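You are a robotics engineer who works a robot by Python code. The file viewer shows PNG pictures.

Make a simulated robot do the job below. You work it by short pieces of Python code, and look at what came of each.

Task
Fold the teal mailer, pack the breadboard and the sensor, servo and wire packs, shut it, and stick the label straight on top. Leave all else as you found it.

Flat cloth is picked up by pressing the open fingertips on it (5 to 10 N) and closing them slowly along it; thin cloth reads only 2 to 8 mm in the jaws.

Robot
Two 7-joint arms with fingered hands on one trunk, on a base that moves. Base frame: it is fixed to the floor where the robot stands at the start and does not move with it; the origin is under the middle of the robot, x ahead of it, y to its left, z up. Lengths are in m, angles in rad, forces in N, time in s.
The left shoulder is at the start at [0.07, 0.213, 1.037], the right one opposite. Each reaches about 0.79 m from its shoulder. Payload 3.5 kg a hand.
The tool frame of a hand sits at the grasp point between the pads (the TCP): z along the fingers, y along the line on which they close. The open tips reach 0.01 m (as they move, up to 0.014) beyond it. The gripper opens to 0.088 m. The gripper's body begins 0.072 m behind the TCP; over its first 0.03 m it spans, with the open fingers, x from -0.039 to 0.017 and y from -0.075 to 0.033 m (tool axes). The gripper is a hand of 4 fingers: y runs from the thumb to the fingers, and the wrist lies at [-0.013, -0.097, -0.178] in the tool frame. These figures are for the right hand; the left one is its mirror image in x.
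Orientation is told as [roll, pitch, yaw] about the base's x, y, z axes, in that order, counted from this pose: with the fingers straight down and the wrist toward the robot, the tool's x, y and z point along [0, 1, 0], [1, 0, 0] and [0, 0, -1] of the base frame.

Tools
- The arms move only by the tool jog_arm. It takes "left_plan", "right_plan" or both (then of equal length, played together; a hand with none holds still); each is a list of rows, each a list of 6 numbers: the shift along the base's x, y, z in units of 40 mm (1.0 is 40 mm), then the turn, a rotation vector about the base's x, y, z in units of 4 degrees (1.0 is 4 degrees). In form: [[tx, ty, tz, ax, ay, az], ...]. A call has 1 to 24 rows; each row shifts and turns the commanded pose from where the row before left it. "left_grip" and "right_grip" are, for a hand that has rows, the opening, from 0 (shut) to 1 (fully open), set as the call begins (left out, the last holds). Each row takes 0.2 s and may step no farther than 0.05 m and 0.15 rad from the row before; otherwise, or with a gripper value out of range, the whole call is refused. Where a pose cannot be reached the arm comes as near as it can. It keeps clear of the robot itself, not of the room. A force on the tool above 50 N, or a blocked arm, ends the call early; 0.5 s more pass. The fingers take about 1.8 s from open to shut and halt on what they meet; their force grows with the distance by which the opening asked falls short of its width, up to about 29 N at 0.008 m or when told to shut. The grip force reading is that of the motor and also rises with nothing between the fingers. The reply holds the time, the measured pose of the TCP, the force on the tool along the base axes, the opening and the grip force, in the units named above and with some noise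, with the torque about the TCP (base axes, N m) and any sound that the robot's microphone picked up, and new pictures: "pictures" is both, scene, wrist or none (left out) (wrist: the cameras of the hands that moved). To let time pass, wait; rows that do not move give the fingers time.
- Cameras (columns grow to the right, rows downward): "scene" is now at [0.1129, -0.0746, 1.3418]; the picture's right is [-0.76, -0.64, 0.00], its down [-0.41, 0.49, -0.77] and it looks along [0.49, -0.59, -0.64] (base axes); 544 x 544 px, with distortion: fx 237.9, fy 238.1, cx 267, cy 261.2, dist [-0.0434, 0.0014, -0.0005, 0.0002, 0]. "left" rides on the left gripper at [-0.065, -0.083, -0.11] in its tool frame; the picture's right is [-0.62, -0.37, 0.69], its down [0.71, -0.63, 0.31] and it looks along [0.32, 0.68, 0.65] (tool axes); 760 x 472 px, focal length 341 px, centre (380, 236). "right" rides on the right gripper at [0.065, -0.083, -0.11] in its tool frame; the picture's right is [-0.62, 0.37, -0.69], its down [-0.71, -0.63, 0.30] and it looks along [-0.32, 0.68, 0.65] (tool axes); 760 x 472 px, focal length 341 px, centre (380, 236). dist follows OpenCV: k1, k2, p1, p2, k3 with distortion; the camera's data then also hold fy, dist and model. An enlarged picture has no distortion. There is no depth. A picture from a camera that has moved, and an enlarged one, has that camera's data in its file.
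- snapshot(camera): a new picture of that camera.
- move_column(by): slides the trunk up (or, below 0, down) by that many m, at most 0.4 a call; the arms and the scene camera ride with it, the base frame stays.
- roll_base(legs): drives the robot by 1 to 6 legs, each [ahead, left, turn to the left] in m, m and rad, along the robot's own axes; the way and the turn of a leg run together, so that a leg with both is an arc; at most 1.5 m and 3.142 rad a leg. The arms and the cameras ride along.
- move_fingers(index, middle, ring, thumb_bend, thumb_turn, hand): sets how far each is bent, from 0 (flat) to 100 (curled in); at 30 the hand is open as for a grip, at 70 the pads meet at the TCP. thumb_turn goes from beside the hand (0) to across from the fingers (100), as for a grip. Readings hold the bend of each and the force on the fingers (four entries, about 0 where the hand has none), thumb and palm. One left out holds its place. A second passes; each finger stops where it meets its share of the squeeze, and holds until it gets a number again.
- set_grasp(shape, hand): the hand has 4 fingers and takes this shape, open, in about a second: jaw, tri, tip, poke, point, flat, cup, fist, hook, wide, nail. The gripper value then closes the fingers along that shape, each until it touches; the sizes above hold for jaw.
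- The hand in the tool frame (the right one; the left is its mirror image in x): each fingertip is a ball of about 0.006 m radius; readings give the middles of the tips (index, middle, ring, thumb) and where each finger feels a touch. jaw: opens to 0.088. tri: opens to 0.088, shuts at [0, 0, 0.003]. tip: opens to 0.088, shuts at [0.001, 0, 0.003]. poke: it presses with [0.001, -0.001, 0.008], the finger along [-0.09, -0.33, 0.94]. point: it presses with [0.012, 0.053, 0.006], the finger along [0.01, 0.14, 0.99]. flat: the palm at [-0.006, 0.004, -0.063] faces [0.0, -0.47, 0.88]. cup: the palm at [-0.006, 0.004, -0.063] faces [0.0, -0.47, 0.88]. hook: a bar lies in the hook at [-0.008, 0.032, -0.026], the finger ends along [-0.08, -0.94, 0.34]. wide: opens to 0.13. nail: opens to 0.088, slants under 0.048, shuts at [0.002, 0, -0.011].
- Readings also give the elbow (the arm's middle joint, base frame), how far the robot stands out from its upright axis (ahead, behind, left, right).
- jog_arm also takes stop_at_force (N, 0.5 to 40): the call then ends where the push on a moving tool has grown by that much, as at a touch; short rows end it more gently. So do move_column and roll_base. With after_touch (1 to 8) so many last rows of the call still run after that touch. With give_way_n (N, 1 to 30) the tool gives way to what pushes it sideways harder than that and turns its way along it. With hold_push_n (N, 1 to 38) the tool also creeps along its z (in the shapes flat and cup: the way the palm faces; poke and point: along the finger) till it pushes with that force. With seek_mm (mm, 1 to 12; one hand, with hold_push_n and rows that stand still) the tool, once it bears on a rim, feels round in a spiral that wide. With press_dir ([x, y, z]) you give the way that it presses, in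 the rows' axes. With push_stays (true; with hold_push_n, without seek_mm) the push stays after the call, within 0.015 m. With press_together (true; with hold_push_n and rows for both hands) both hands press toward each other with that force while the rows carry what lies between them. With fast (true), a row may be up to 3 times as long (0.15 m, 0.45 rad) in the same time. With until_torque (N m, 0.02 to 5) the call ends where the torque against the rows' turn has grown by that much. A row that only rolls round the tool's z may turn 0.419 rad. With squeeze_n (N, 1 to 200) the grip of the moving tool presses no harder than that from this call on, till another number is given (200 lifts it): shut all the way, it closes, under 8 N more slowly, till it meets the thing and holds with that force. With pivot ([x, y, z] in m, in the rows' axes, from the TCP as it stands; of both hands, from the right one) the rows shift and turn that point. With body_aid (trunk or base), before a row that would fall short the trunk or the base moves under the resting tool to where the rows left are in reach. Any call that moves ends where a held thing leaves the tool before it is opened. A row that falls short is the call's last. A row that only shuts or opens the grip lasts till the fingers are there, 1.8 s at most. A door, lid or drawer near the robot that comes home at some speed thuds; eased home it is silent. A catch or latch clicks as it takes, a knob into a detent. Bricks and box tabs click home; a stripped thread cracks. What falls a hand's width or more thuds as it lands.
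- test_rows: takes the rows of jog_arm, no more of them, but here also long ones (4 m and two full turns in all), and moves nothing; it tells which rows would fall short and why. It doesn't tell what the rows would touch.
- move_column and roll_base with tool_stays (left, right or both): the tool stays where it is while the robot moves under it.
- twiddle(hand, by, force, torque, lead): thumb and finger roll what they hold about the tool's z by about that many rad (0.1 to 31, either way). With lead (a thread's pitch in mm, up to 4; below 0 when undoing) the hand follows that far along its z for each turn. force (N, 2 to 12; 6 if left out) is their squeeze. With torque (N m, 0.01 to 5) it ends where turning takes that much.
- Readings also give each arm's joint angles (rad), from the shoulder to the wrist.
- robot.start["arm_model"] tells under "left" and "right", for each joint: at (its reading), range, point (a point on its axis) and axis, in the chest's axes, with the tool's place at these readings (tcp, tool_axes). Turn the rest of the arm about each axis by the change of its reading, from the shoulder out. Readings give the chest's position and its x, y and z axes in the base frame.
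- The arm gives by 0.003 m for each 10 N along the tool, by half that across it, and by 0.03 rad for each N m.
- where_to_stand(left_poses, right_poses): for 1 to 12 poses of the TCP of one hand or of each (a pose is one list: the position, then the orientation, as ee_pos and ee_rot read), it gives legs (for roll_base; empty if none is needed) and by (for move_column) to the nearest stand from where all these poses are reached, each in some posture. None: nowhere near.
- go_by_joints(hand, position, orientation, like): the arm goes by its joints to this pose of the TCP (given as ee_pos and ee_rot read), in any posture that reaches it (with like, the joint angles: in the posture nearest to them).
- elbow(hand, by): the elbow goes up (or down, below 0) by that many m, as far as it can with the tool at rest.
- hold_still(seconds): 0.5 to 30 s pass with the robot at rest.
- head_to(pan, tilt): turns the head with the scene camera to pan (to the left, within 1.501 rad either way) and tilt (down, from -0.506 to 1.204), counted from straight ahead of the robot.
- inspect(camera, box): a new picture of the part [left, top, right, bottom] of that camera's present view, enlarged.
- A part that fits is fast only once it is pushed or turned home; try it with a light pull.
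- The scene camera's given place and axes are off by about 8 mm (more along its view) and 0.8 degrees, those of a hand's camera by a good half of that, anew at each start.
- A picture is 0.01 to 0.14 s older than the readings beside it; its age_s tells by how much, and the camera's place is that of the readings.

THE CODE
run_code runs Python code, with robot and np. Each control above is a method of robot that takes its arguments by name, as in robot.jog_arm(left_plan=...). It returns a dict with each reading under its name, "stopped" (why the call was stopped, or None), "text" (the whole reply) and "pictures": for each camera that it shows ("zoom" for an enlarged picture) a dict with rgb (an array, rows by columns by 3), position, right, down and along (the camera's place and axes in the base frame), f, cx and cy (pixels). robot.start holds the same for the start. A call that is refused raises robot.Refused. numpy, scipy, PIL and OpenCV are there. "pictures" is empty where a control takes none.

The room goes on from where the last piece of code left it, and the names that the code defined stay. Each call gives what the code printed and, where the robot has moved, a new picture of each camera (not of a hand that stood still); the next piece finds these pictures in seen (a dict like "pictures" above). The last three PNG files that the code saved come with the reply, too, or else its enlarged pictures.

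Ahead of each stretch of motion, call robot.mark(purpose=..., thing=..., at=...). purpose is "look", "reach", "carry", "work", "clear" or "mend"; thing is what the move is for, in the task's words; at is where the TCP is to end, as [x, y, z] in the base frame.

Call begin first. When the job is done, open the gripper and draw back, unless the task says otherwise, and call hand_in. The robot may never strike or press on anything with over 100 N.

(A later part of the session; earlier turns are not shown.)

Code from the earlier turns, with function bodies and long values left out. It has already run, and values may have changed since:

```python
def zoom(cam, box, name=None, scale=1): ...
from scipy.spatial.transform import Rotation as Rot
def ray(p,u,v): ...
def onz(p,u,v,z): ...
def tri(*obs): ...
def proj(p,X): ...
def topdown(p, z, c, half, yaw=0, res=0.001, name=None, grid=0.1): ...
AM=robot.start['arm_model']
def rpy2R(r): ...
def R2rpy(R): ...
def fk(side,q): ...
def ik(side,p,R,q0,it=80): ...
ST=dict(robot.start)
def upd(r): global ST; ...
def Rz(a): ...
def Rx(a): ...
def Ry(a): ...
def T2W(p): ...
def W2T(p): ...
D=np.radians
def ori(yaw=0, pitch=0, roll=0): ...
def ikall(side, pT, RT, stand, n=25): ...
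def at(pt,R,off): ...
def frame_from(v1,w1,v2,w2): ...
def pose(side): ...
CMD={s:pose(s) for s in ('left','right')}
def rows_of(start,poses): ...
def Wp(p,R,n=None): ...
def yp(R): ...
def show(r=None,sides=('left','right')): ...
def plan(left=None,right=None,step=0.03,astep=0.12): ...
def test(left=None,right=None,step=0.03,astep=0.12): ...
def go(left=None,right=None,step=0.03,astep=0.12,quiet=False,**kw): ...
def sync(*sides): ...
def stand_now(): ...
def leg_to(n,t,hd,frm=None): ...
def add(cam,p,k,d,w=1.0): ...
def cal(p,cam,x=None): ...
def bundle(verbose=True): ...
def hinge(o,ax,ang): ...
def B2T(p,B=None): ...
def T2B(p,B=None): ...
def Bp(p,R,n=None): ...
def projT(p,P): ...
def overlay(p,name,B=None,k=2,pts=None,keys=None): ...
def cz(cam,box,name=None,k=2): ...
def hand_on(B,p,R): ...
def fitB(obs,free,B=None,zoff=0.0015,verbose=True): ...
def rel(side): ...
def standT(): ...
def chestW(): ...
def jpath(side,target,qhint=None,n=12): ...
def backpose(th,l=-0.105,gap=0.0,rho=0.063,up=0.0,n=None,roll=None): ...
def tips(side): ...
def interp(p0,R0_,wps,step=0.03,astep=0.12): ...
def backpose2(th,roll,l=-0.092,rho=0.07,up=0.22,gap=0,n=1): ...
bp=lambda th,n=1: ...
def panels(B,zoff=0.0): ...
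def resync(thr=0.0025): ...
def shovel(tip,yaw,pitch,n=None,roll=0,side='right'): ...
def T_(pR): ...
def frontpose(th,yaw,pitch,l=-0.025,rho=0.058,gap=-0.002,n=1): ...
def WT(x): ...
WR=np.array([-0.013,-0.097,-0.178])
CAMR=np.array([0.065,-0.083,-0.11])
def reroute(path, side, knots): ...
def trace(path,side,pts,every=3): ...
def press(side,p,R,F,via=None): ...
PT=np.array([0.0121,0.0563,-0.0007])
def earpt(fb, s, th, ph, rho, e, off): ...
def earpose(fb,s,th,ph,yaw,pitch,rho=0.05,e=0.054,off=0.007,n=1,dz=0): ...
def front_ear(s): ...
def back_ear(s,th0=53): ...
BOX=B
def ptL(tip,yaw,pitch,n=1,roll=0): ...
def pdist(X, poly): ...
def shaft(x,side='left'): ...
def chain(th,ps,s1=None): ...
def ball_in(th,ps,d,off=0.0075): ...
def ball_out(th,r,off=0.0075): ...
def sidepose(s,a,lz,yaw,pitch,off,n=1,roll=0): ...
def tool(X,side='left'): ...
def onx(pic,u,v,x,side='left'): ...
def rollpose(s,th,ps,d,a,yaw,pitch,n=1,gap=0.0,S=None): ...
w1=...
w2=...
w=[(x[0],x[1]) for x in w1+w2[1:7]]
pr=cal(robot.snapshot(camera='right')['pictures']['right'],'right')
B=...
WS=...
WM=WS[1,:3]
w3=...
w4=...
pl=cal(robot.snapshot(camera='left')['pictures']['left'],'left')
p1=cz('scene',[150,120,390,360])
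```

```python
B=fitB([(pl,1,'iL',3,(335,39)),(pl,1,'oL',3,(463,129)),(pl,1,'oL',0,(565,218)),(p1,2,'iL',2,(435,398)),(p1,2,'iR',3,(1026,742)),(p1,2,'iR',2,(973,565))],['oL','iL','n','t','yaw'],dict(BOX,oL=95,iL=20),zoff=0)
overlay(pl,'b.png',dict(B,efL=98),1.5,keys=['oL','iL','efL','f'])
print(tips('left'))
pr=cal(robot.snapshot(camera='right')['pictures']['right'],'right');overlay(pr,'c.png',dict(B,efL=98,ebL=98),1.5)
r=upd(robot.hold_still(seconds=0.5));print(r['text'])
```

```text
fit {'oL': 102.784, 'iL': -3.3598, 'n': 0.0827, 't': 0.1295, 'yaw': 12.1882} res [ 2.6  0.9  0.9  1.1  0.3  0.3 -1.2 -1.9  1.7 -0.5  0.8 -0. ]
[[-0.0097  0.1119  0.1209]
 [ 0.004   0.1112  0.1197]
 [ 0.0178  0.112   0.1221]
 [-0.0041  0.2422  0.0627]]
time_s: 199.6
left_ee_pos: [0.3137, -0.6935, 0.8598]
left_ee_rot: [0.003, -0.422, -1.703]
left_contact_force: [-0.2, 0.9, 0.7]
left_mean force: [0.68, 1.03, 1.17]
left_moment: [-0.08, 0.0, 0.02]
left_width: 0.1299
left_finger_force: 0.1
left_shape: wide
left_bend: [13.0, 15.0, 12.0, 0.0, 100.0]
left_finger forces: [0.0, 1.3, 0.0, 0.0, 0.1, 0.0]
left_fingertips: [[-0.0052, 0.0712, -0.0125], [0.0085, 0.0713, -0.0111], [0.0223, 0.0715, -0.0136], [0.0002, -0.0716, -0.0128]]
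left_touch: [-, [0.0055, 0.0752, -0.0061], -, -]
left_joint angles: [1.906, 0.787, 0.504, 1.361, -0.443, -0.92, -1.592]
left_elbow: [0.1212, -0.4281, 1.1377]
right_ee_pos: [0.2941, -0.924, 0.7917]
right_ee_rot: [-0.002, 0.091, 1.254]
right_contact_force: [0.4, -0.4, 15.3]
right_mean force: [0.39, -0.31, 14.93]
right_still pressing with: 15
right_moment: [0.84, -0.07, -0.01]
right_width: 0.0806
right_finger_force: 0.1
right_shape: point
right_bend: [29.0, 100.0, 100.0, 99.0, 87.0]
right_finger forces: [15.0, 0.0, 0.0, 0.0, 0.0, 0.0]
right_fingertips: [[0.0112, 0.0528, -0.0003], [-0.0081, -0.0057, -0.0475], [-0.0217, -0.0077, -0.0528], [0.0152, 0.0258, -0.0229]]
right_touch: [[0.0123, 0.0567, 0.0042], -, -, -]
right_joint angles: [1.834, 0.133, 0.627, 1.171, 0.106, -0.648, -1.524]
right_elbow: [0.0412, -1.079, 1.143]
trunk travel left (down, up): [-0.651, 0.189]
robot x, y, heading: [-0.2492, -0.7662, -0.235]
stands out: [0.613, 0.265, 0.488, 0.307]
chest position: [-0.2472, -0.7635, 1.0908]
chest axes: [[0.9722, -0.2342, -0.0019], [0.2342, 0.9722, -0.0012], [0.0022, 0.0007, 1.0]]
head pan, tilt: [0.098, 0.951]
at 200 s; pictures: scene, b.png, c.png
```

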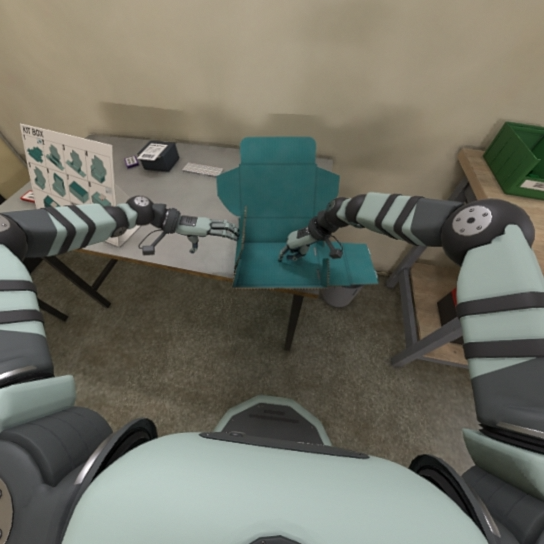

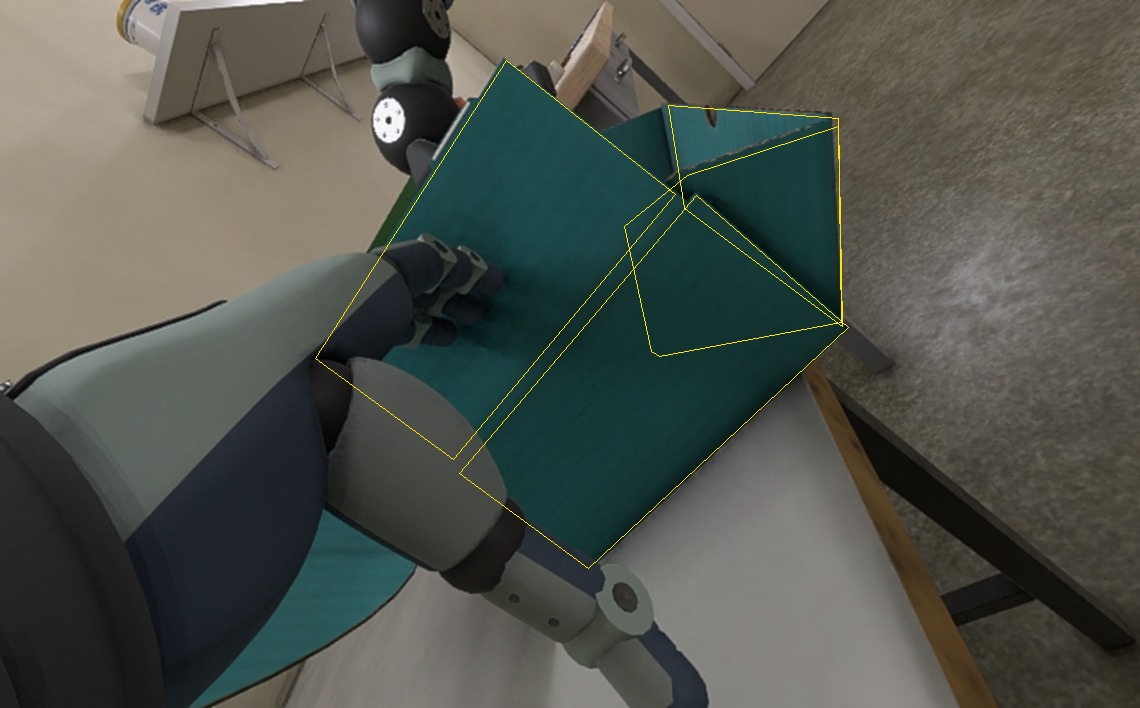

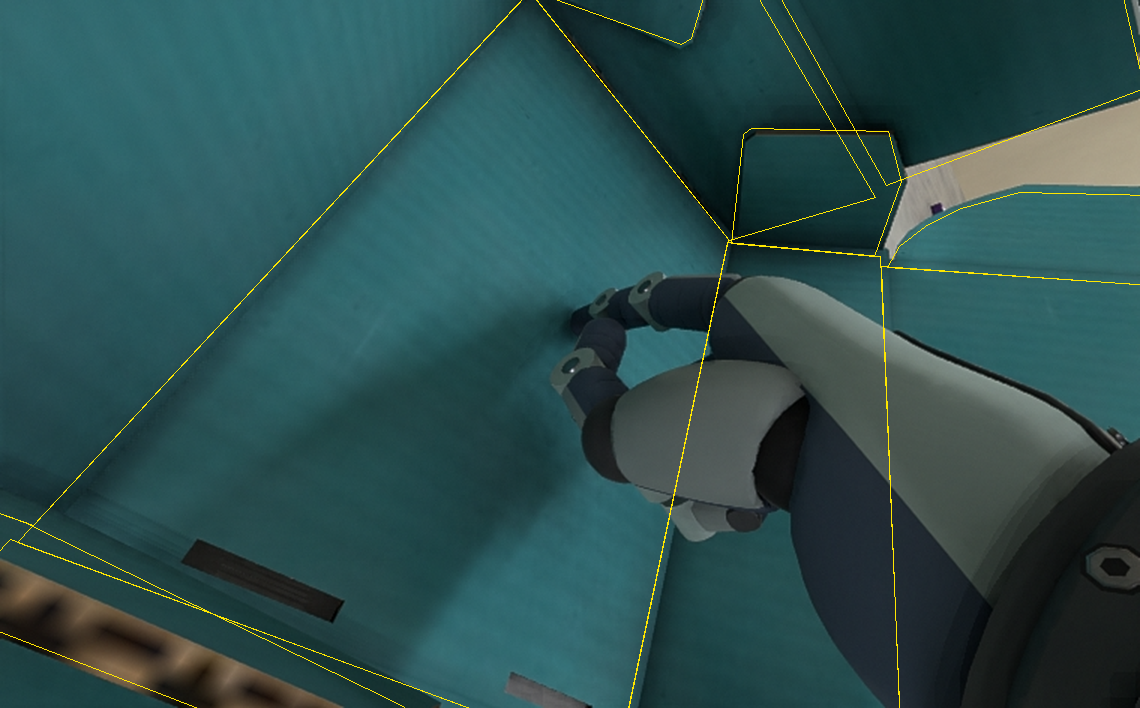

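```python
zl=cz('left',[300,20,600,240],'b.png',1.5)
zs=cz('scene',[205,195,295,295],'a.png',2)
zr=cz('right',[460,0,760,200],'c.png',1.5)
```

```text
at 200 s; pictures: b.png, a.png, c.png
```

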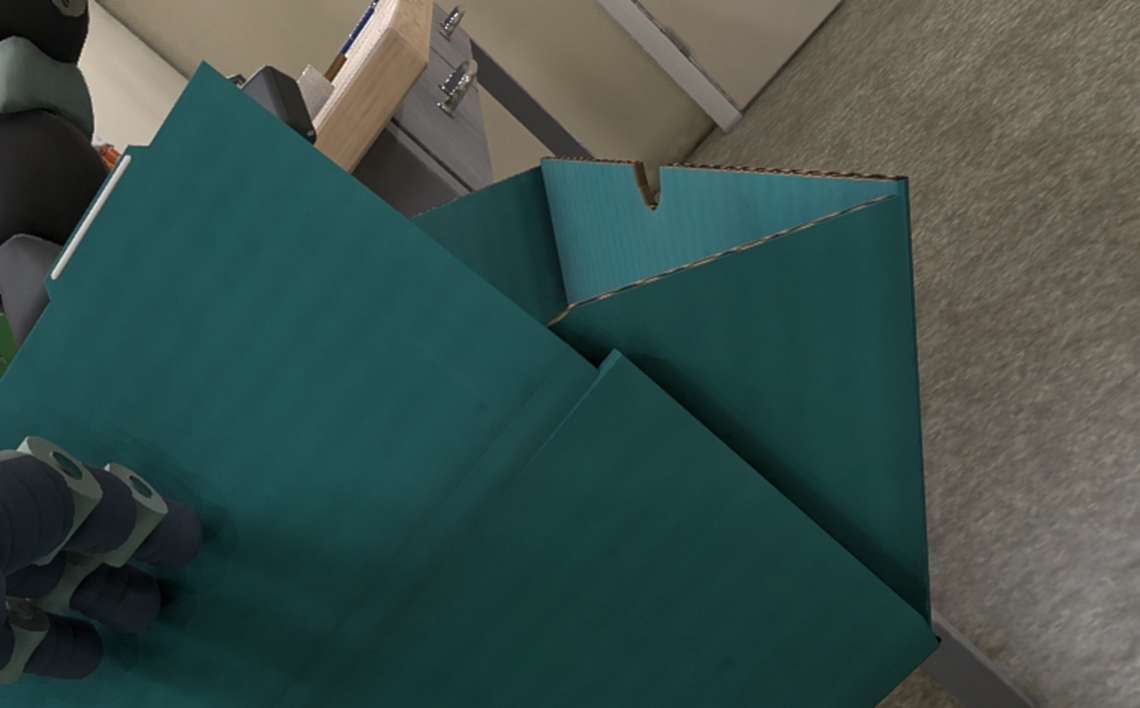

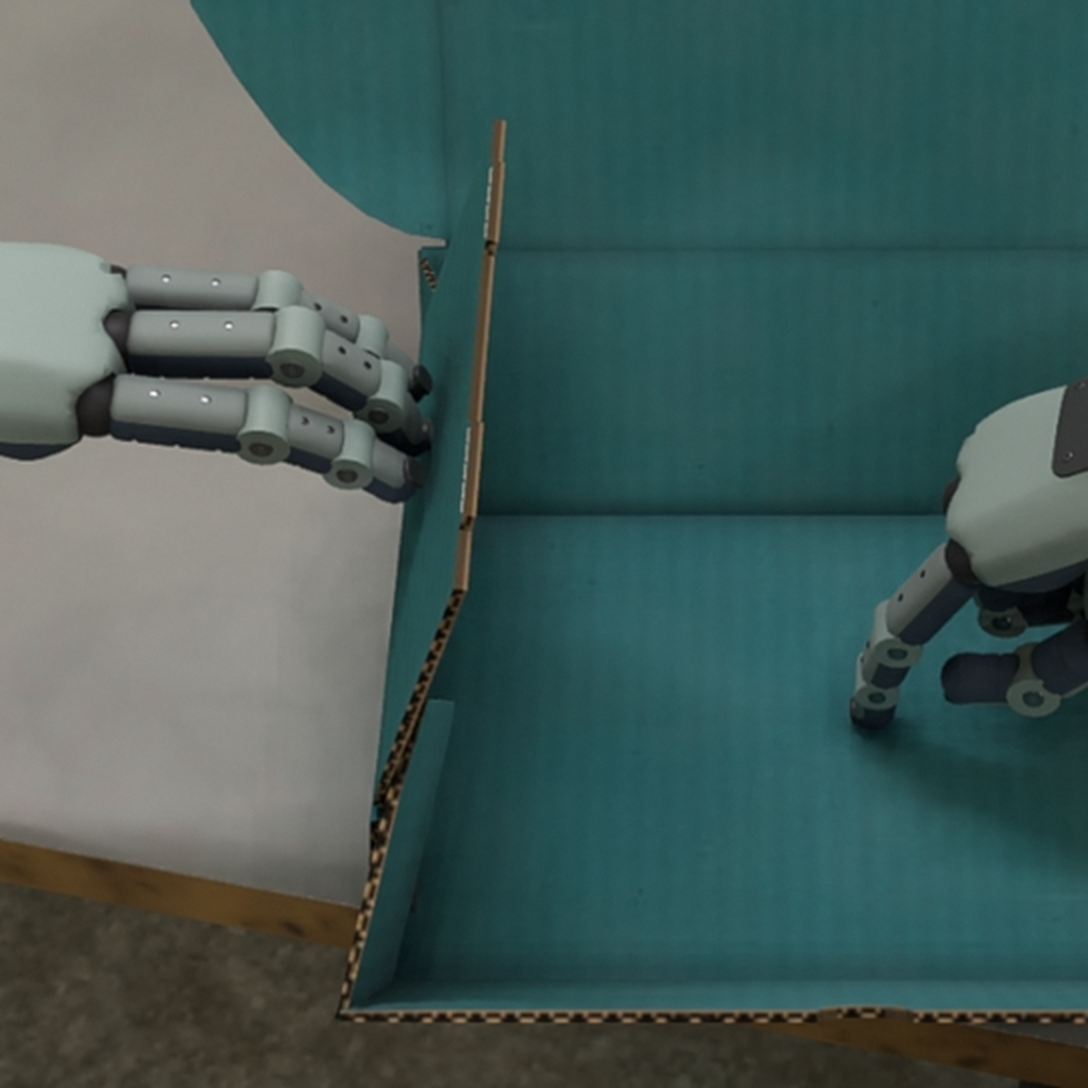

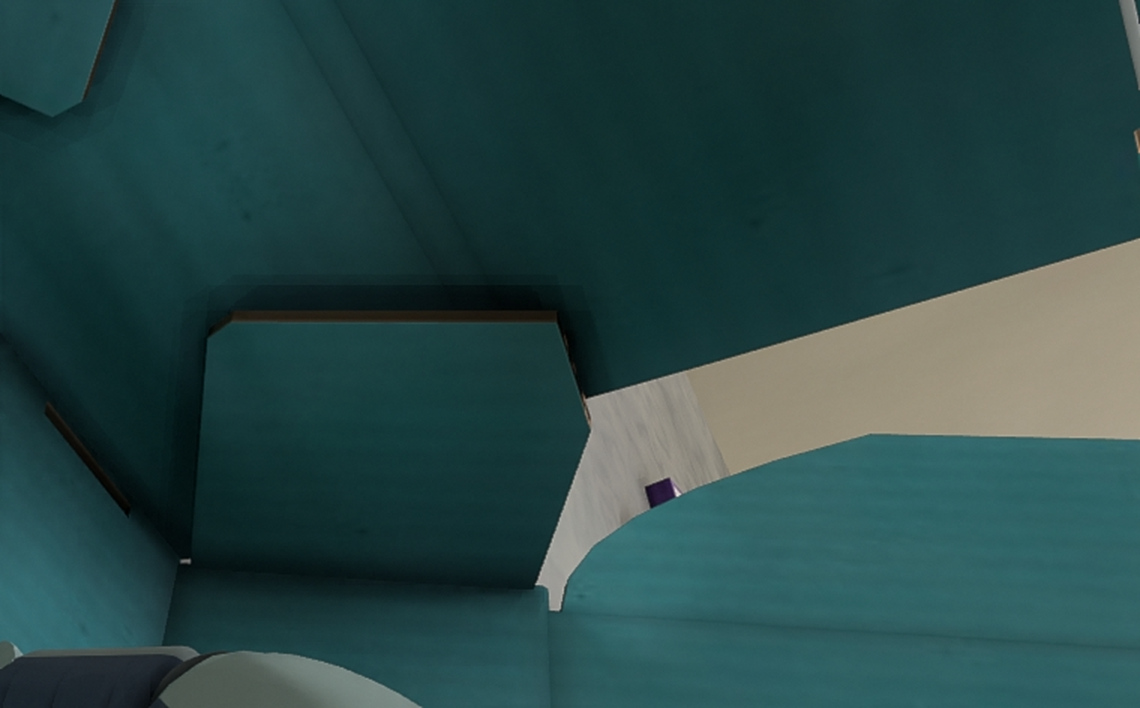

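```python
def ona(pic,u,v,a,k=1,ax=0):
    o,d=ray(pic,u/k,v/k);o1=T2B(W2T(o));d1=T2B(W2T(o+d))-o1;return o1+d1*(a-o1[ax])/d1[ax]
print('scene tipF',ona(zs,462,590,-0.073,2).round(4),'tipB',ona(zs,501,121,0.073,2).round(4),'H1F',ona(zs,378,826,-0.0805,2).round(4))
print('left tipF',ona(zl,204,61,-0.073,1.5).round(4),'H1F',ona(zl,616,350,-0.0805,1.5).round(4),'H0F',ona(zl,940,641,-0.0805,1.5).round(4),'strip',ona(zl,598,368,-0.076,1.5).round(4))
for nm,a,b in (('tipF',(462,590),(204,61)),('H1F',(378,826),(616,350)),('wallcorner',(340,1016),(908,178))):
    X,e=tri((zs,a[0]/2,a[1]/2),(zl,b[0]/1.5,b[1]/1.5));print(nm,T2B(W2T(X)).round(4),np.round(e,4))
print('right edge',ona(zr,587,398,0.076,1.5).round(4),ona(zr,1140,238,0.0735,1.5).round(4))
```

```text
scene tipF [-0.073   0.0867  0.1561] tipB [0.073  0.0871 0.1577] H1F [-0.0805  0.1133  0.0763]
left tipF [-0.073   0.0731  0.1616] H1F [-0.0805  0.1128  0.0821] H0F [-0.0805  0.1111 -0.0066] strip [-0.076   0.1295  0.0881]
tipF [-0.074   0.0863  0.1597] [0.0015 0.0015]
H1F [-0.0818  0.1123  0.081 ] [0.0015 0.0015]
wallcorner [-0.1257  0.1191  0.0664] [0.0003 0.0003]
right edge [0.076  0.1075 0.0925] [0.0735 0.0848 0.1574]
at 200 s; pictures: none, as the robot has not moved
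```

```python
w3=[rollpose(1,*x) for x in ((90,10,0.047,0.004,90,24),(82,9,0.058,0.004,90,24),(76,9,0.067,0.004,90,24),(77,20,0.068,0.004,90,24),(77,32,0.067,0.004,90,24),(77,44,0.065,0.004,90,24),(75,56,0.062,0.004,90,24),(72,68,0.059,0.004,90,24))]
for x in w3: print(np.round(T2B(W2T(x[0]+x[1]@WM)),3))
robot.mark(purpose='work',thing='teal mailer, left inner wall',at=list(w3[-1][0]))
r=go(left=[x[:2] for x in w3],step=0.018)
zs=cz('scene',[195,195,295,295],'a.png',2)
pl=cal(seen['left'],'left')
pl=cal(robot.snapshot(camera='left')['pictures']['left'],'left');overlay(pl,'b.png',dict(BOX,oL=72,iL=68),1.5,keys=['oL','iL','efL','ebL'])
```

```text
[0.004 0.122 0.134]
[0.004 0.141 0.144]
[0.004 0.157 0.15 ]
[0.004 0.141 0.153]
[0.004 0.126 0.151]
[0.004 0.113 0.144]
[0.004 0.108 0.136]
[0.004 0.106 0.126]
left T [0.0423 0.2915 0.0858] rpy [  0.2 -24.2 -77.9] err [-0.2 -2.2 -1.4] F [-0.6  0.3  1.2] w 0.1299 ff [0.0, 1.1, 0.1, 0.0, 0.0, 0.0] q [ 1.92  0.79  0.53  1.39 -0.4  -0.91 -1.6 ] elb [-0.23  0.48  0.36]
  + left_touch [None, [0.007, 0.0755, -0.0067], None, None]
  + right_still pressing with 15
  + right_touch [[0.0122, 0.0565, 0.0041], None, None, None]
  + left joints allow a turn about the tool's z of [2.269, -5.76]
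at 202 s; pictures: scene, right, left, a.png, b.png
```

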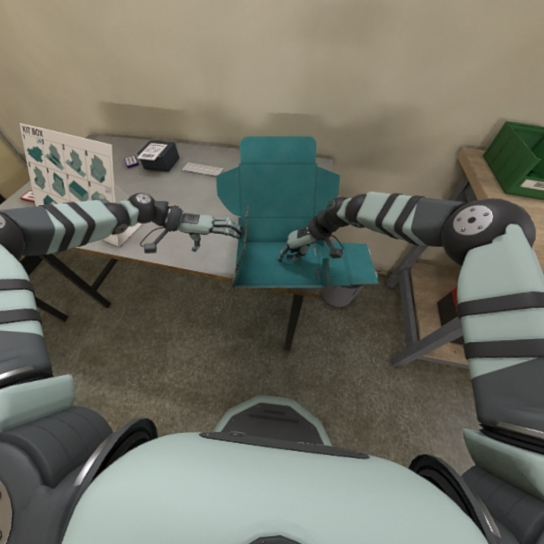

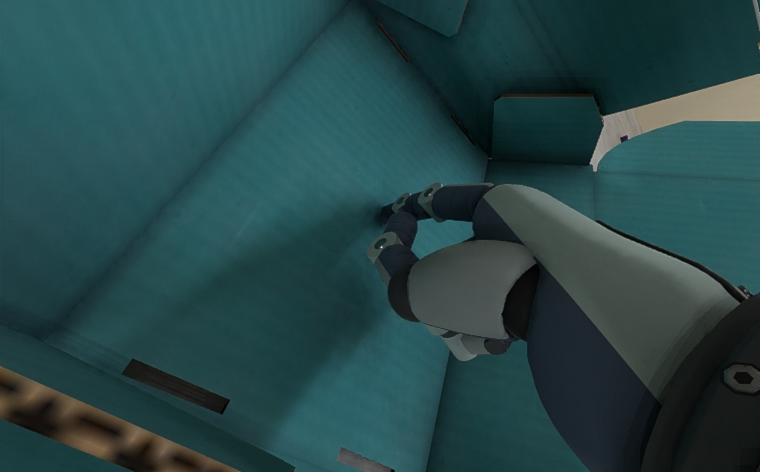

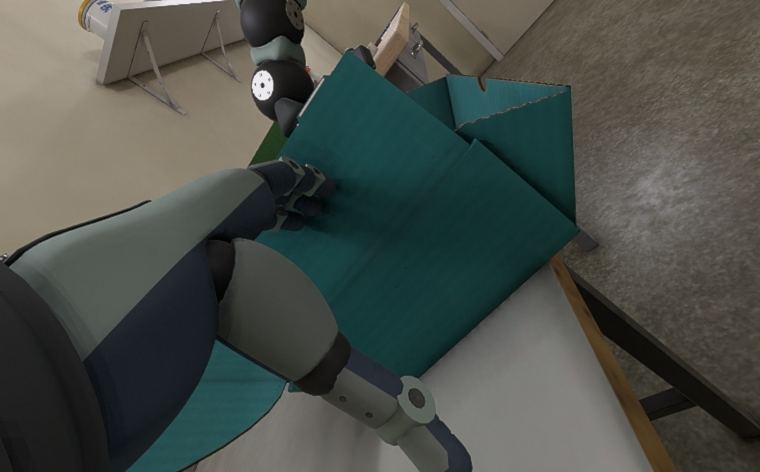

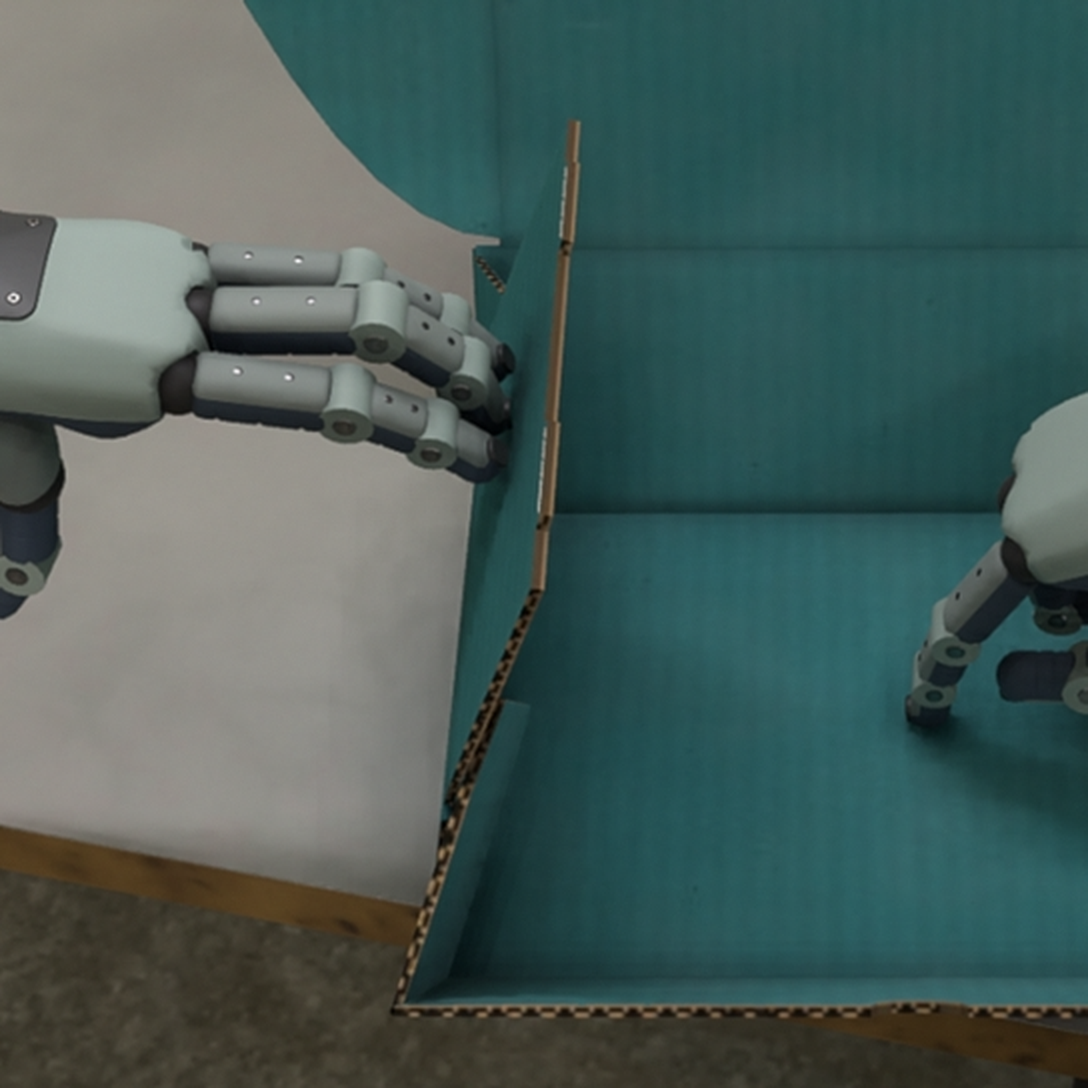

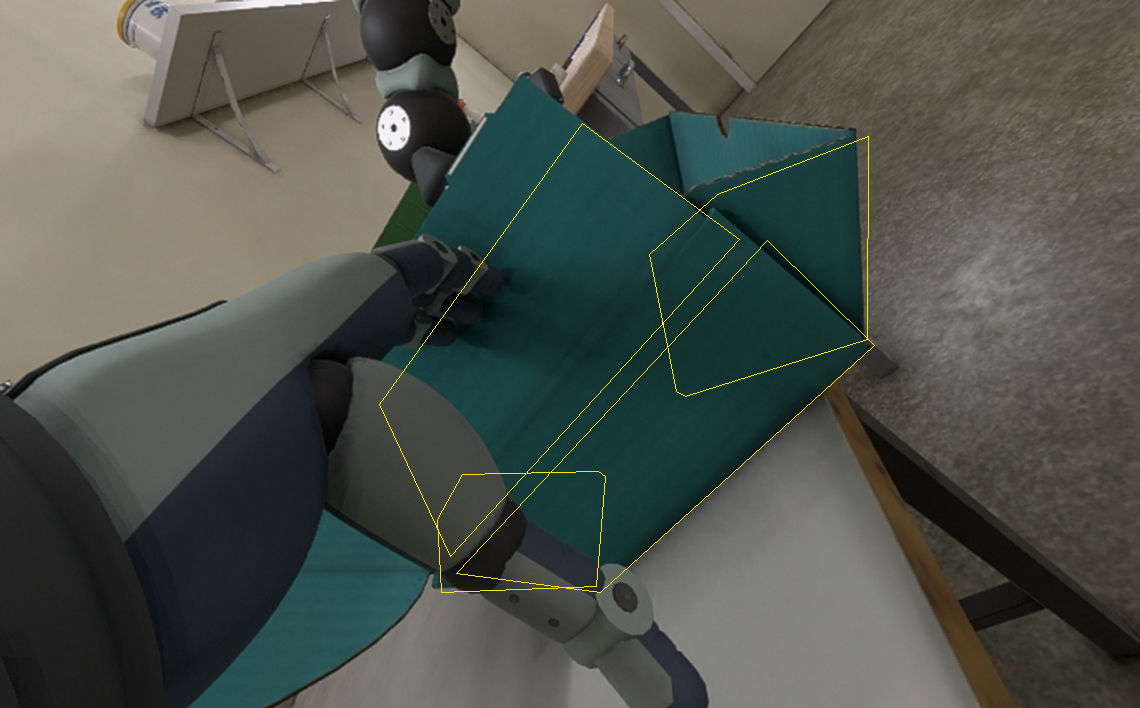

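```python
zl2=cz('left',[180,200,520,472],'b.png',1.5)
zs2=cz('scene',[160,205,250,265],'a.png',2)
def holdR(slant,roll,yaw=0,s=-1):
    # right hand (s=-1): z inward, y along +a, x up
    R0=np.array([[0,0,1],[1,0,0],[0,1,0]],float).T if s<0 else np.array([[0,0,-1],[1,0,0],[0,-1,0]],float).T
    return Rz(D(yaw))@Rx(D(s*slant))@Ry(-D(roll))@R0
R=holdR(12,9);print(np.round(R,2),np.linalg.det(R))
for sl,ro,p_ in ((12,9,(0,-0.104,0.105)),(12,18,(0,-0.12,0.095)),(5,18,(0,-0.12,0.095)),(20,18,(0,-0.12,0.095))):
    x=Bp(p_,holdR(sl,ro));pT,RT=WT(x);s=ikall('right',pT,RT,standT(),16)
    print(sl,ro,'wrist',np.round(W2T(x[0]+x[1]@WR),3),[(round(m,2),np.round(q,2),np.round(e,2)) for m,q,e in s[:3]])
print(np.round(AM['right']['range'],2),ST['right_joint angles'])
```

```text
[[-0.16  0.99  0.  ]
 [ 0.21  0.03  0.98]
 [ 0.97  0.15 -0.21]] 0.9999999999999999
12 9 wrist [ 0.05  -0.165  0.115] [(np.float64(0.99), array([ 1.2 ,  0.87,  1.41,  1.52, -0.29, -0.38, -0.51]), array([-0.15, -0.34,  0.23])), (np.float64(0.97), array([ 1.09,  0.87,  1.6 ,  1.53, -0.16, -0.4 , -0.59]), array([-0.16, -0.34,  0.21])), (np.float64(0.55), array([ 0.85,  0.84,  2.02,  1.53,  0.15, -0.4 , -0.78]), array([-0.18, -0.34,  0.18]))]
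12 18 wrist [ 0.06  -0.183  0.091] [(np.float64(1.06), array([ 1.11,  0.84,  1.45,  1.4 , -0.4 , -0.53, -0.62]), array([-0.16, -0.34,  0.21])), (np.float64(0.72), array([ 1.33,  0.77,  1.02,  1.35, -0.75, -0.45, -0.39]), array([-0.13, -0.32,  0.24])), (np.float64(0.5), array([ 0.79,  0.8 ,  2.07,  1.42,  0.11, -0.56, -0.94]), array([-0.18, -0.33,  0.16]))]
5 18 wrist [ 0.059 -0.181  0.068] [(np.float64(0.36), array([ 1.32,  0.64,  0.8 ,  1.17, -1.1 , -0.36, -0.13]), array([-0.12, -0.29,  0.23])), (np.float64(0.27), array([ 1.36,  0.59,  0.67,  1.14, -1.2 , -0.29, -0.06]), array([-0.11, -0.28,  0.23])), (np.float64(0.25), array([ 1.37,  0.58,  0.64,  1.13, -1.22, -0.27, -0.05]), array([-0.11, -0.28,  0.24]))]
20 18 wrist [ 0.06  -0.182  0.116] [(np.float64(1.04), array([ 1.22,  0.88,  1.4 ,  1.48, -0.26, -0.46, -0.7 ]), array([-0.15, -0.34,  0.23])), (np.float64(1.03), array([ 1.2 ,  0.88,  1.43,  1.48, -0.24, -0.46, -0.72]), array([-0.16, -0.35,  0.23])), (np.float64(0.89), array([ 1.44,  0.81,  0.98,  1.45, -0.58, -0.4 , -0.51]), array([-0.13, -0.33,  0.27]))]
[[-1.15  2.97]
 [-0.4   2.57]
 [-2.57  2.57]
 [ 0.03  2.51]
 [-1.47  1.47]
 [-2.01  2.01]
 [-3.    3.  ]] [1.838, 0.134, 0.628, 1.173, 0.106, -0.649, -1.524]
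at 202 s; pictures: b.png, a.png
```

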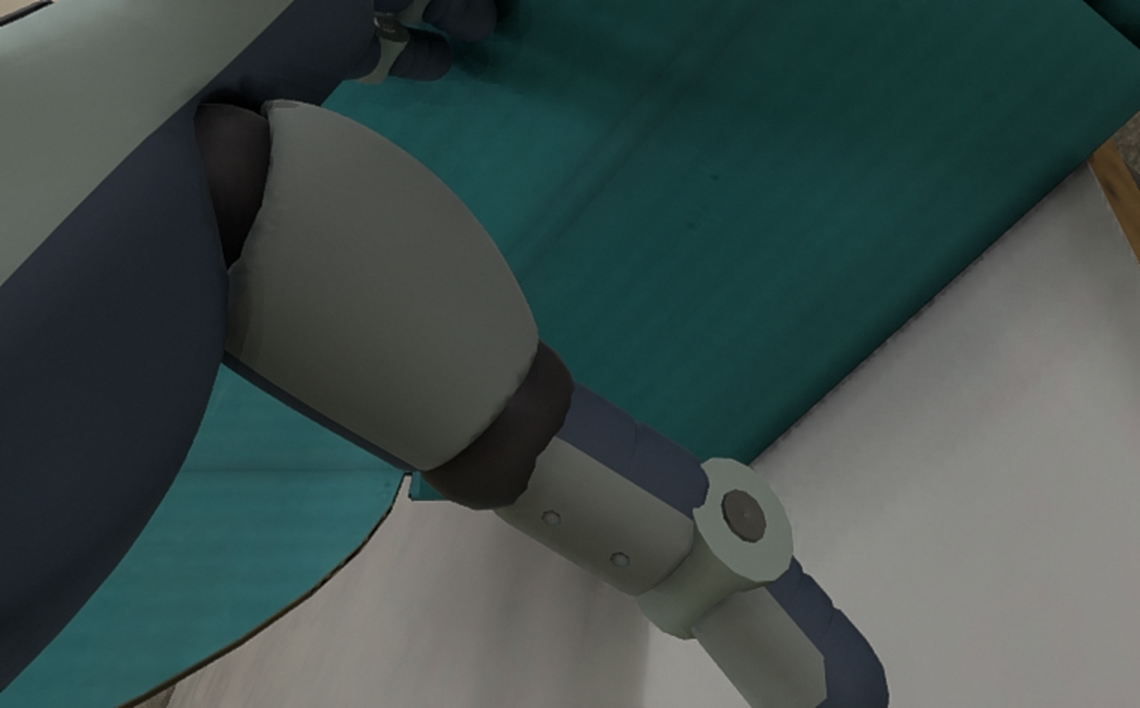

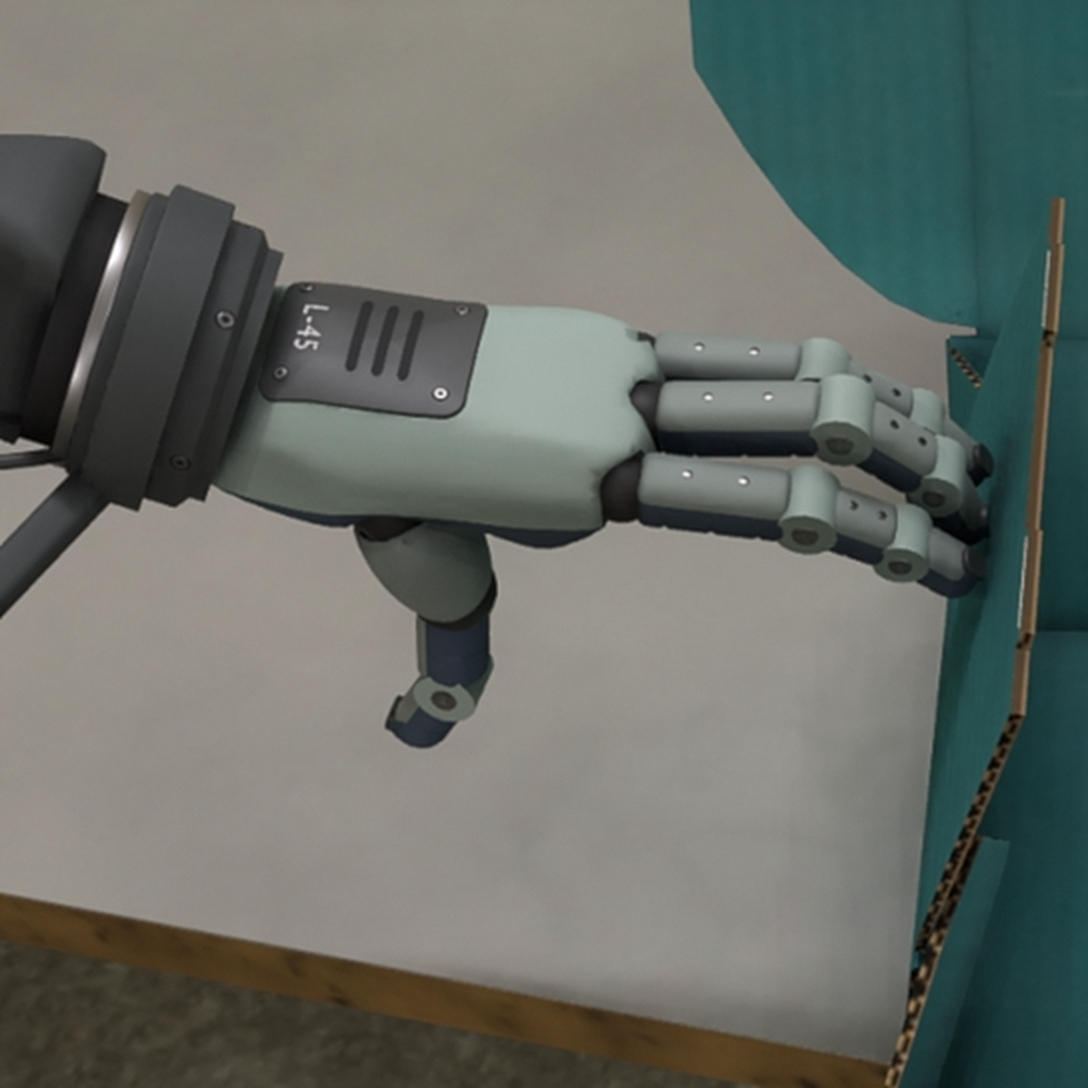

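```python
for nm,a,b in (('tIP',(446,700),(743,516)),('ttip',(420,722),(835,700)),('tMCP',(455,600),(490,420))):
    X,e=tri((zs2,a[0]/2,a[1]/2),(zl2,b[0]/1.5,b[1]/1.5));print(nm,np.round(tool(X),4),np.round(e,4))
for nm,a,x in (('iPIP',(806,536),-0.0155),('iDIP',(900,566),-0.013),('mPIP',(838,443),0.0),('mDIP',(932,497),0.001)):
    print(nm,np.round(onx(zs2,a[0]/2,a[1]/2,x),4))
print(robot.start['arm_model'].keys() if hasattr(robot.start['arm_model'],'keys') else None, [k for k in robot.start])
```

```text
tIP [-0.0065 -0.0529 -0.023 ] [0.0008 0.0008]
ttip [-0.     -0.0699 -0.0127] [0.0008 0.0008]
tMCP [ 0.0018 -0.036  -0.0447] [0.0022 0.0022]
iPIP [-0.0155  0.0573 -0.0435]
iDIP [-0.013   0.0685 -0.0253]
mPIP [ 0.      0.0678 -0.0511]
mDIP [ 0.001   0.0767 -0.0283]
dict_keys(['left', 'right']) ['stopped', 'text', 'time_s', 'left_ee_pos', 'left_ee_rot', 'left_contact_force', 'left_moment', 'left_width', 'left_finger_force', 'left_shape', 'left_bend', 'left_finger forces', 'left_fingertips', 'left_joint angles', 'left_elbow', 'right_ee_pos', 'right_ee_rot', 'right_contact_force', 'right_moment', 'right_width', 'right_finger_force', 'right_shape', 'right_bend', 'right_finger forces', 'right_fingertips', 'right_joint angles', 'right_elbow', 'trunk travel left (down, up)', 'robot x, y, heading', 'stands out', 'chest position', 'chest axes', 'head pan, tilt', 'pictures', 'arm_model']
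at 202 s; pictures: none, as the robot has not moved
```

```python
BOX.update(f=54.6,b=55,lid=0)
w4=[rollpose(1,*x) for x in ((90,10,0.05,0.004,90,24),(78,10,0.056,0.004,90,24),(66,9,0.062,0.004,90,24),(54,8,0.066,0.004,90,24))]
robot.mark(purpose='clear',thing='teal mailer, left side wall',at=list(w4[-1][0]))
r=go(left=[x[:2] for x in w4],step=0.02)
zs=cz('scene',[150,120,390,360],'a.png',2)
# right transit
THC=np.array([0,-0.0465,-0.0085])
def earc(fb,th,e,rad=0.007,s=-1,ph=90):
    rho=0.075-0.07*e+rad;return earpt(fb,s,th,ph,rho,e,0)
def thumbpose(c,slant,roll,yaw=3,n=None):
    R=holdR(slant,roll,yaw);return Bp(at(c,R,THC),R,n)
c0=earc(-1,54.6,0.04,ph=87);print(c0)
pre=thumbpose(c0+[0,-0.012,0.032],14,18)
p0,R0=CMD['right'];print(T2B(W2T(p0)),T2B(W2T(pose('right')[0])))
rv=Rot.from_matrix(pre[1]@R0.T).as_rotvec();print(np.degrees(np.linalg.norm(rv)))
def slerp(R0,R1,u): return Rot.from_rotvec(Rot.from_matrix(R1@R0.T).as_rotvec()*u).as_matrix()@R0
b0=T2B(W2T(p0));b1=T2B(W2T(pre[0]))
path=[(T2W(B2T(b)),slerp(R0,pre[1],u)) for b,u in ((b0+[0,0,0.03],0.02),(b0+[0,0.003,0.07],0.15),(b0+[0,0,0.105],0.35),(b0+[-0.008,-0.012,0.13],0.58),((b1+b0)/2+[0,-0.008,0.07],0.8),(b1,1))]
trace(path,'right',[PT,[0.015,0.026,-0.023],[-0.03,0.02,-0.02],[-0.039,0.02,-0.07],[0,-0.044,-0.06],WR,CAMR],1)
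test(right=path)
```

```text
left T [0.0202 0.3967 0.0855] rpy [  0.2 -24.1 -77.9] err [ 0.1 -0.1 -0.7] F [ 0.3  0.5 -0.6] w 0.1299 ff [0.0, 0.1, 0.0, 0.1, 0.0, 0.1] q [ 1.87  0.93  0.53  1.17 -0.47 -1.2  -1.62] elb [-0.26  0.5   0.34]
  + right_still pressing with 15
  + right_touch [[0.0124, 0.0574, 0.0038], None, None, None]
  + left joints allow a turn about the tool's z of [2.269, -6.109]
[-0.0928 -0.1226  0.0892]
[ 0.0048 -0.0625  0.0124] [ 0.0064 -0.0598  0.0123]
96.53572638726428
[ 0.004 -0.005  0.039] [-0.004 -0.033  0.064] [ 0.039 -0.048  0.06 ] [ 0.049 -0.046  0.11 ] [-0.002 -0.101  0.105] [ 0.004 -0.148  0.227] [-0.072 -0.123  0.159]
[ 0.011 -0.003  0.088] [ 0.002 -0.033  0.109] [ 0.042 -0.052  0.099] [ 0.056 -0.06   0.147] [-0.002 -0.107  0.139] [ 0.008 -0.174  0.25 ] [-0.069 -0.13   0.195]
[ 0.023 -0.011  0.135] [ 0.01  -0.043  0.15 ] [ 0.044 -0.065  0.129] [ 0.062 -0.087  0.171] [-0.005 -0.121  0.162] [ 0.004 -0.215  0.252] [-0.069 -0.146  0.221]
[ 0.028 -0.034  0.169] [ 0.01  -0.067  0.177] [ 0.036 -0.088  0.146] [ 0.053 -0.124  0.177] [-0.02  -0.141  0.171] [-0.021 -0.257  0.23 ] [-0.08  -0.17   0.232]
[ 0.02  -0.075  0.173] [-0.004 -0.104  0.175] [ 0.013 -0.12   0.136] [ 0.026 -0.166  0.153] [-0.05  -0.167  0.156] [-0.069 -0.293  0.184] [-0.107 -0.202  0.218]
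[ 0.    -0.112  0.161] [-0.028 -0.136  0.16 ] [-0.02  -0.144  0.116] [-0.014 -0.194  0.12 ] [-0.088 -0.184  0.134] [-0.128 -0.308  0.135] [-0.143 -0.224  0.195]
[ 0.    -0.112  0.161] [-0.028 -0.136  0.16 ] [-0.02  -0.144  0.116] [-0.014 -0.194  0.12 ] [-0.088 -0.184  0.134] [-0.128 -0.308  0.135] [-0.143 -0.224  0.195]
TEST {'right': 18} every row is in reach
right fingertips at the last pose, as now bent (base frame): [[0.278, -0.973, 0.93], [0.225, -1.026, 0.906], [0.226, -1.035, 0.895], [0.25, -0.996, 0.931]]
at 204 s; pictures: scene, left, a.png
```

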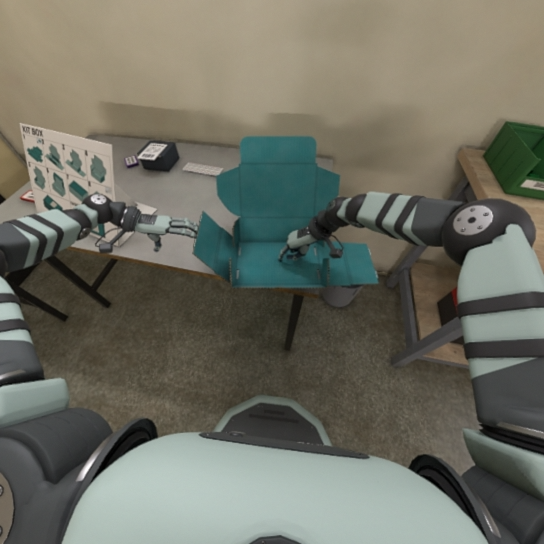

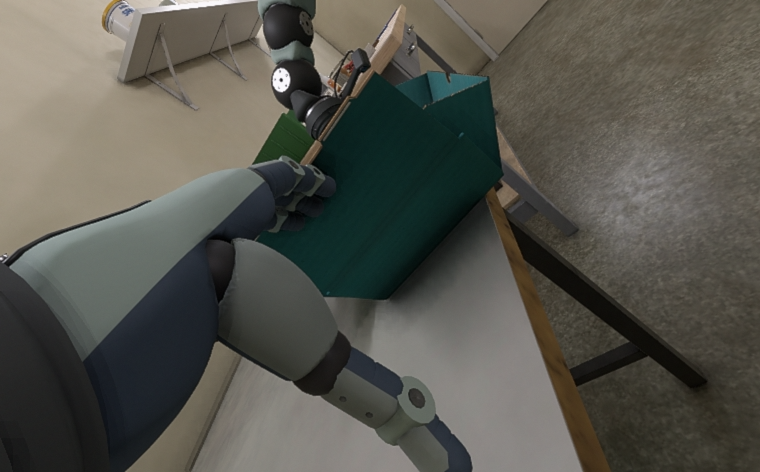

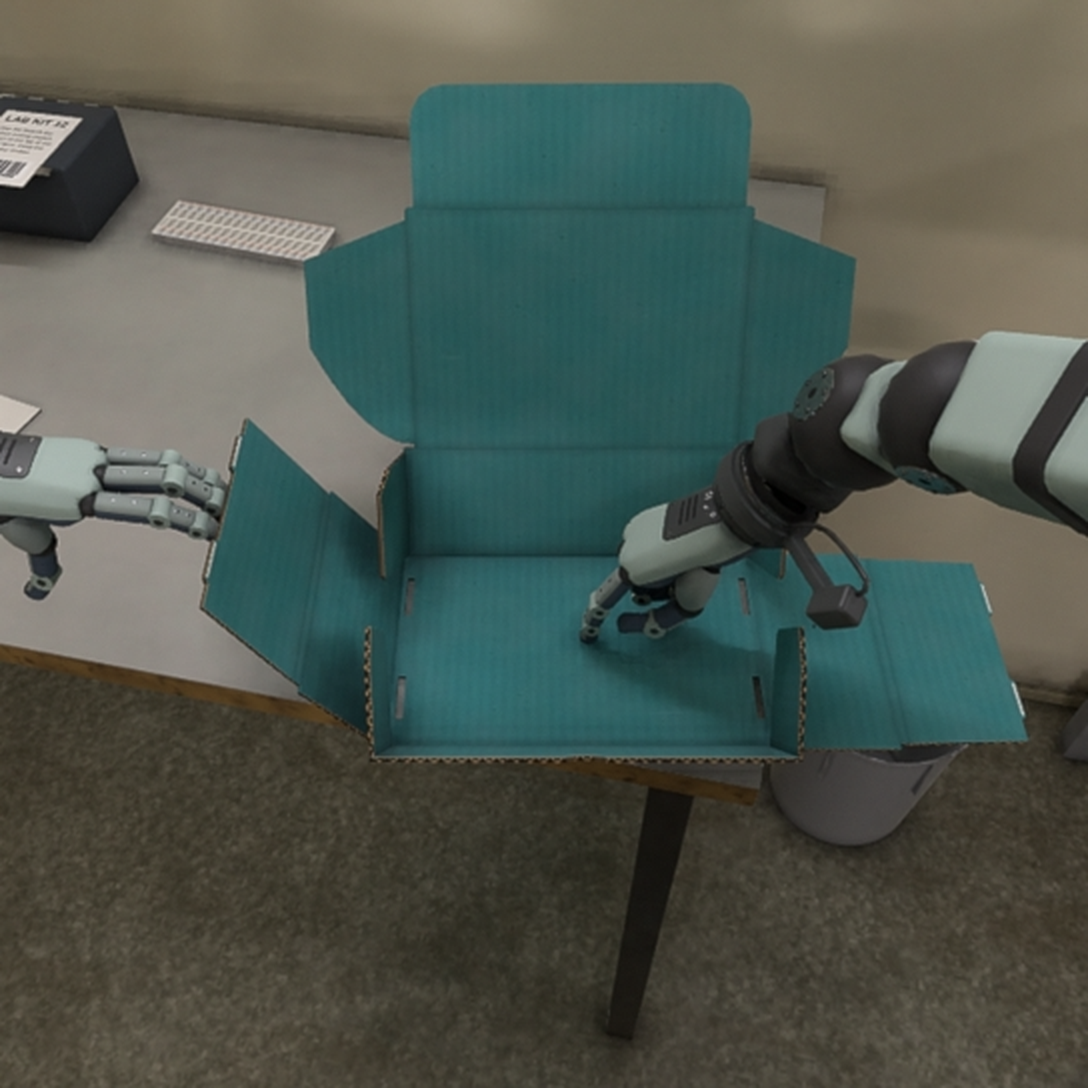

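```python
robot.mark(purpose='reach',thing='teal mailer, right ears',at=list(path[-1][0]))
r=go(right=path,step=0.035,astep=0.14)
r=upd(robot.move_fingers(index=16,middle=18,ring=15,thumb_bend=30,thumb_turn=100,hand='right'));show(r,('right',))
print(ST['right_fingertips'],ST['right_bend']);print(tips('right'))
zs=cz('scene',[150,120,390,360]);overlay(zs,'a.png',dict(BOX,oL=59,iL=0),2)
pr=cal(robot.snapshot(camera='right')['pictures']['right'],'right');overlay(pr,'c.png',dict(BOX,oL=59,iL=0),1.5)
z2=cz('scene',[280,200,380,300],'b.png',2)
```

```text
right T [0.0601 0.0024 0.1254] rpy [ 75.1 -17.1  21.4] err [ 0.7 -1.3 -7.7] F [-0.5 -0.3  0. ] w 0.0001 ff [0.0, 0.1, 0.0, 0.1, 0.0, 0.1] q [ 1.27  1.    1.32  1.66 -0.36 -0.49 -0.64] elb [-0.17 -0.38  0.25]
  + right joints allow a turn about the tool's z of [2.967, -1.047]
right T [0.06   0.0027 0.1251] rpy [ 75.1 -17.1  21.4] err [ 0.6 -1.  -8. ] F [-0.2 -0.2  0.4] w 0.101 ff [0.0, 0.0, 0.0, 0.0, 0.0, 0.1] q [ 1.27  1.    1.32  1.66 -0.36 -0.49 -0.64] elb [-0.17 -0.38  0.25]
  + left_mean force [-0.11, 0.17, 0.0]
  + right_mean force [-0.08, -0.05, -0.06]
[[0.0068, 0.0662, -0.0054], [-0.0091, 0.0088, -0.0165], [-0.0215, 0.0028, -0.0211], [0.0001, -0.0498, 0.0007]] [15.0, 76.0, 78.0, 31.0, 97.0]
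[[ 0.0118 -0.1155  0.1522]
 [-0.0363 -0.1382  0.1233]
 [-0.0376 -0.1462  0.1112]
 [-0.0959 -0.1286  0.1104]]
at 208 s; pictures: scene, right, a.png, c.png, b.png
```

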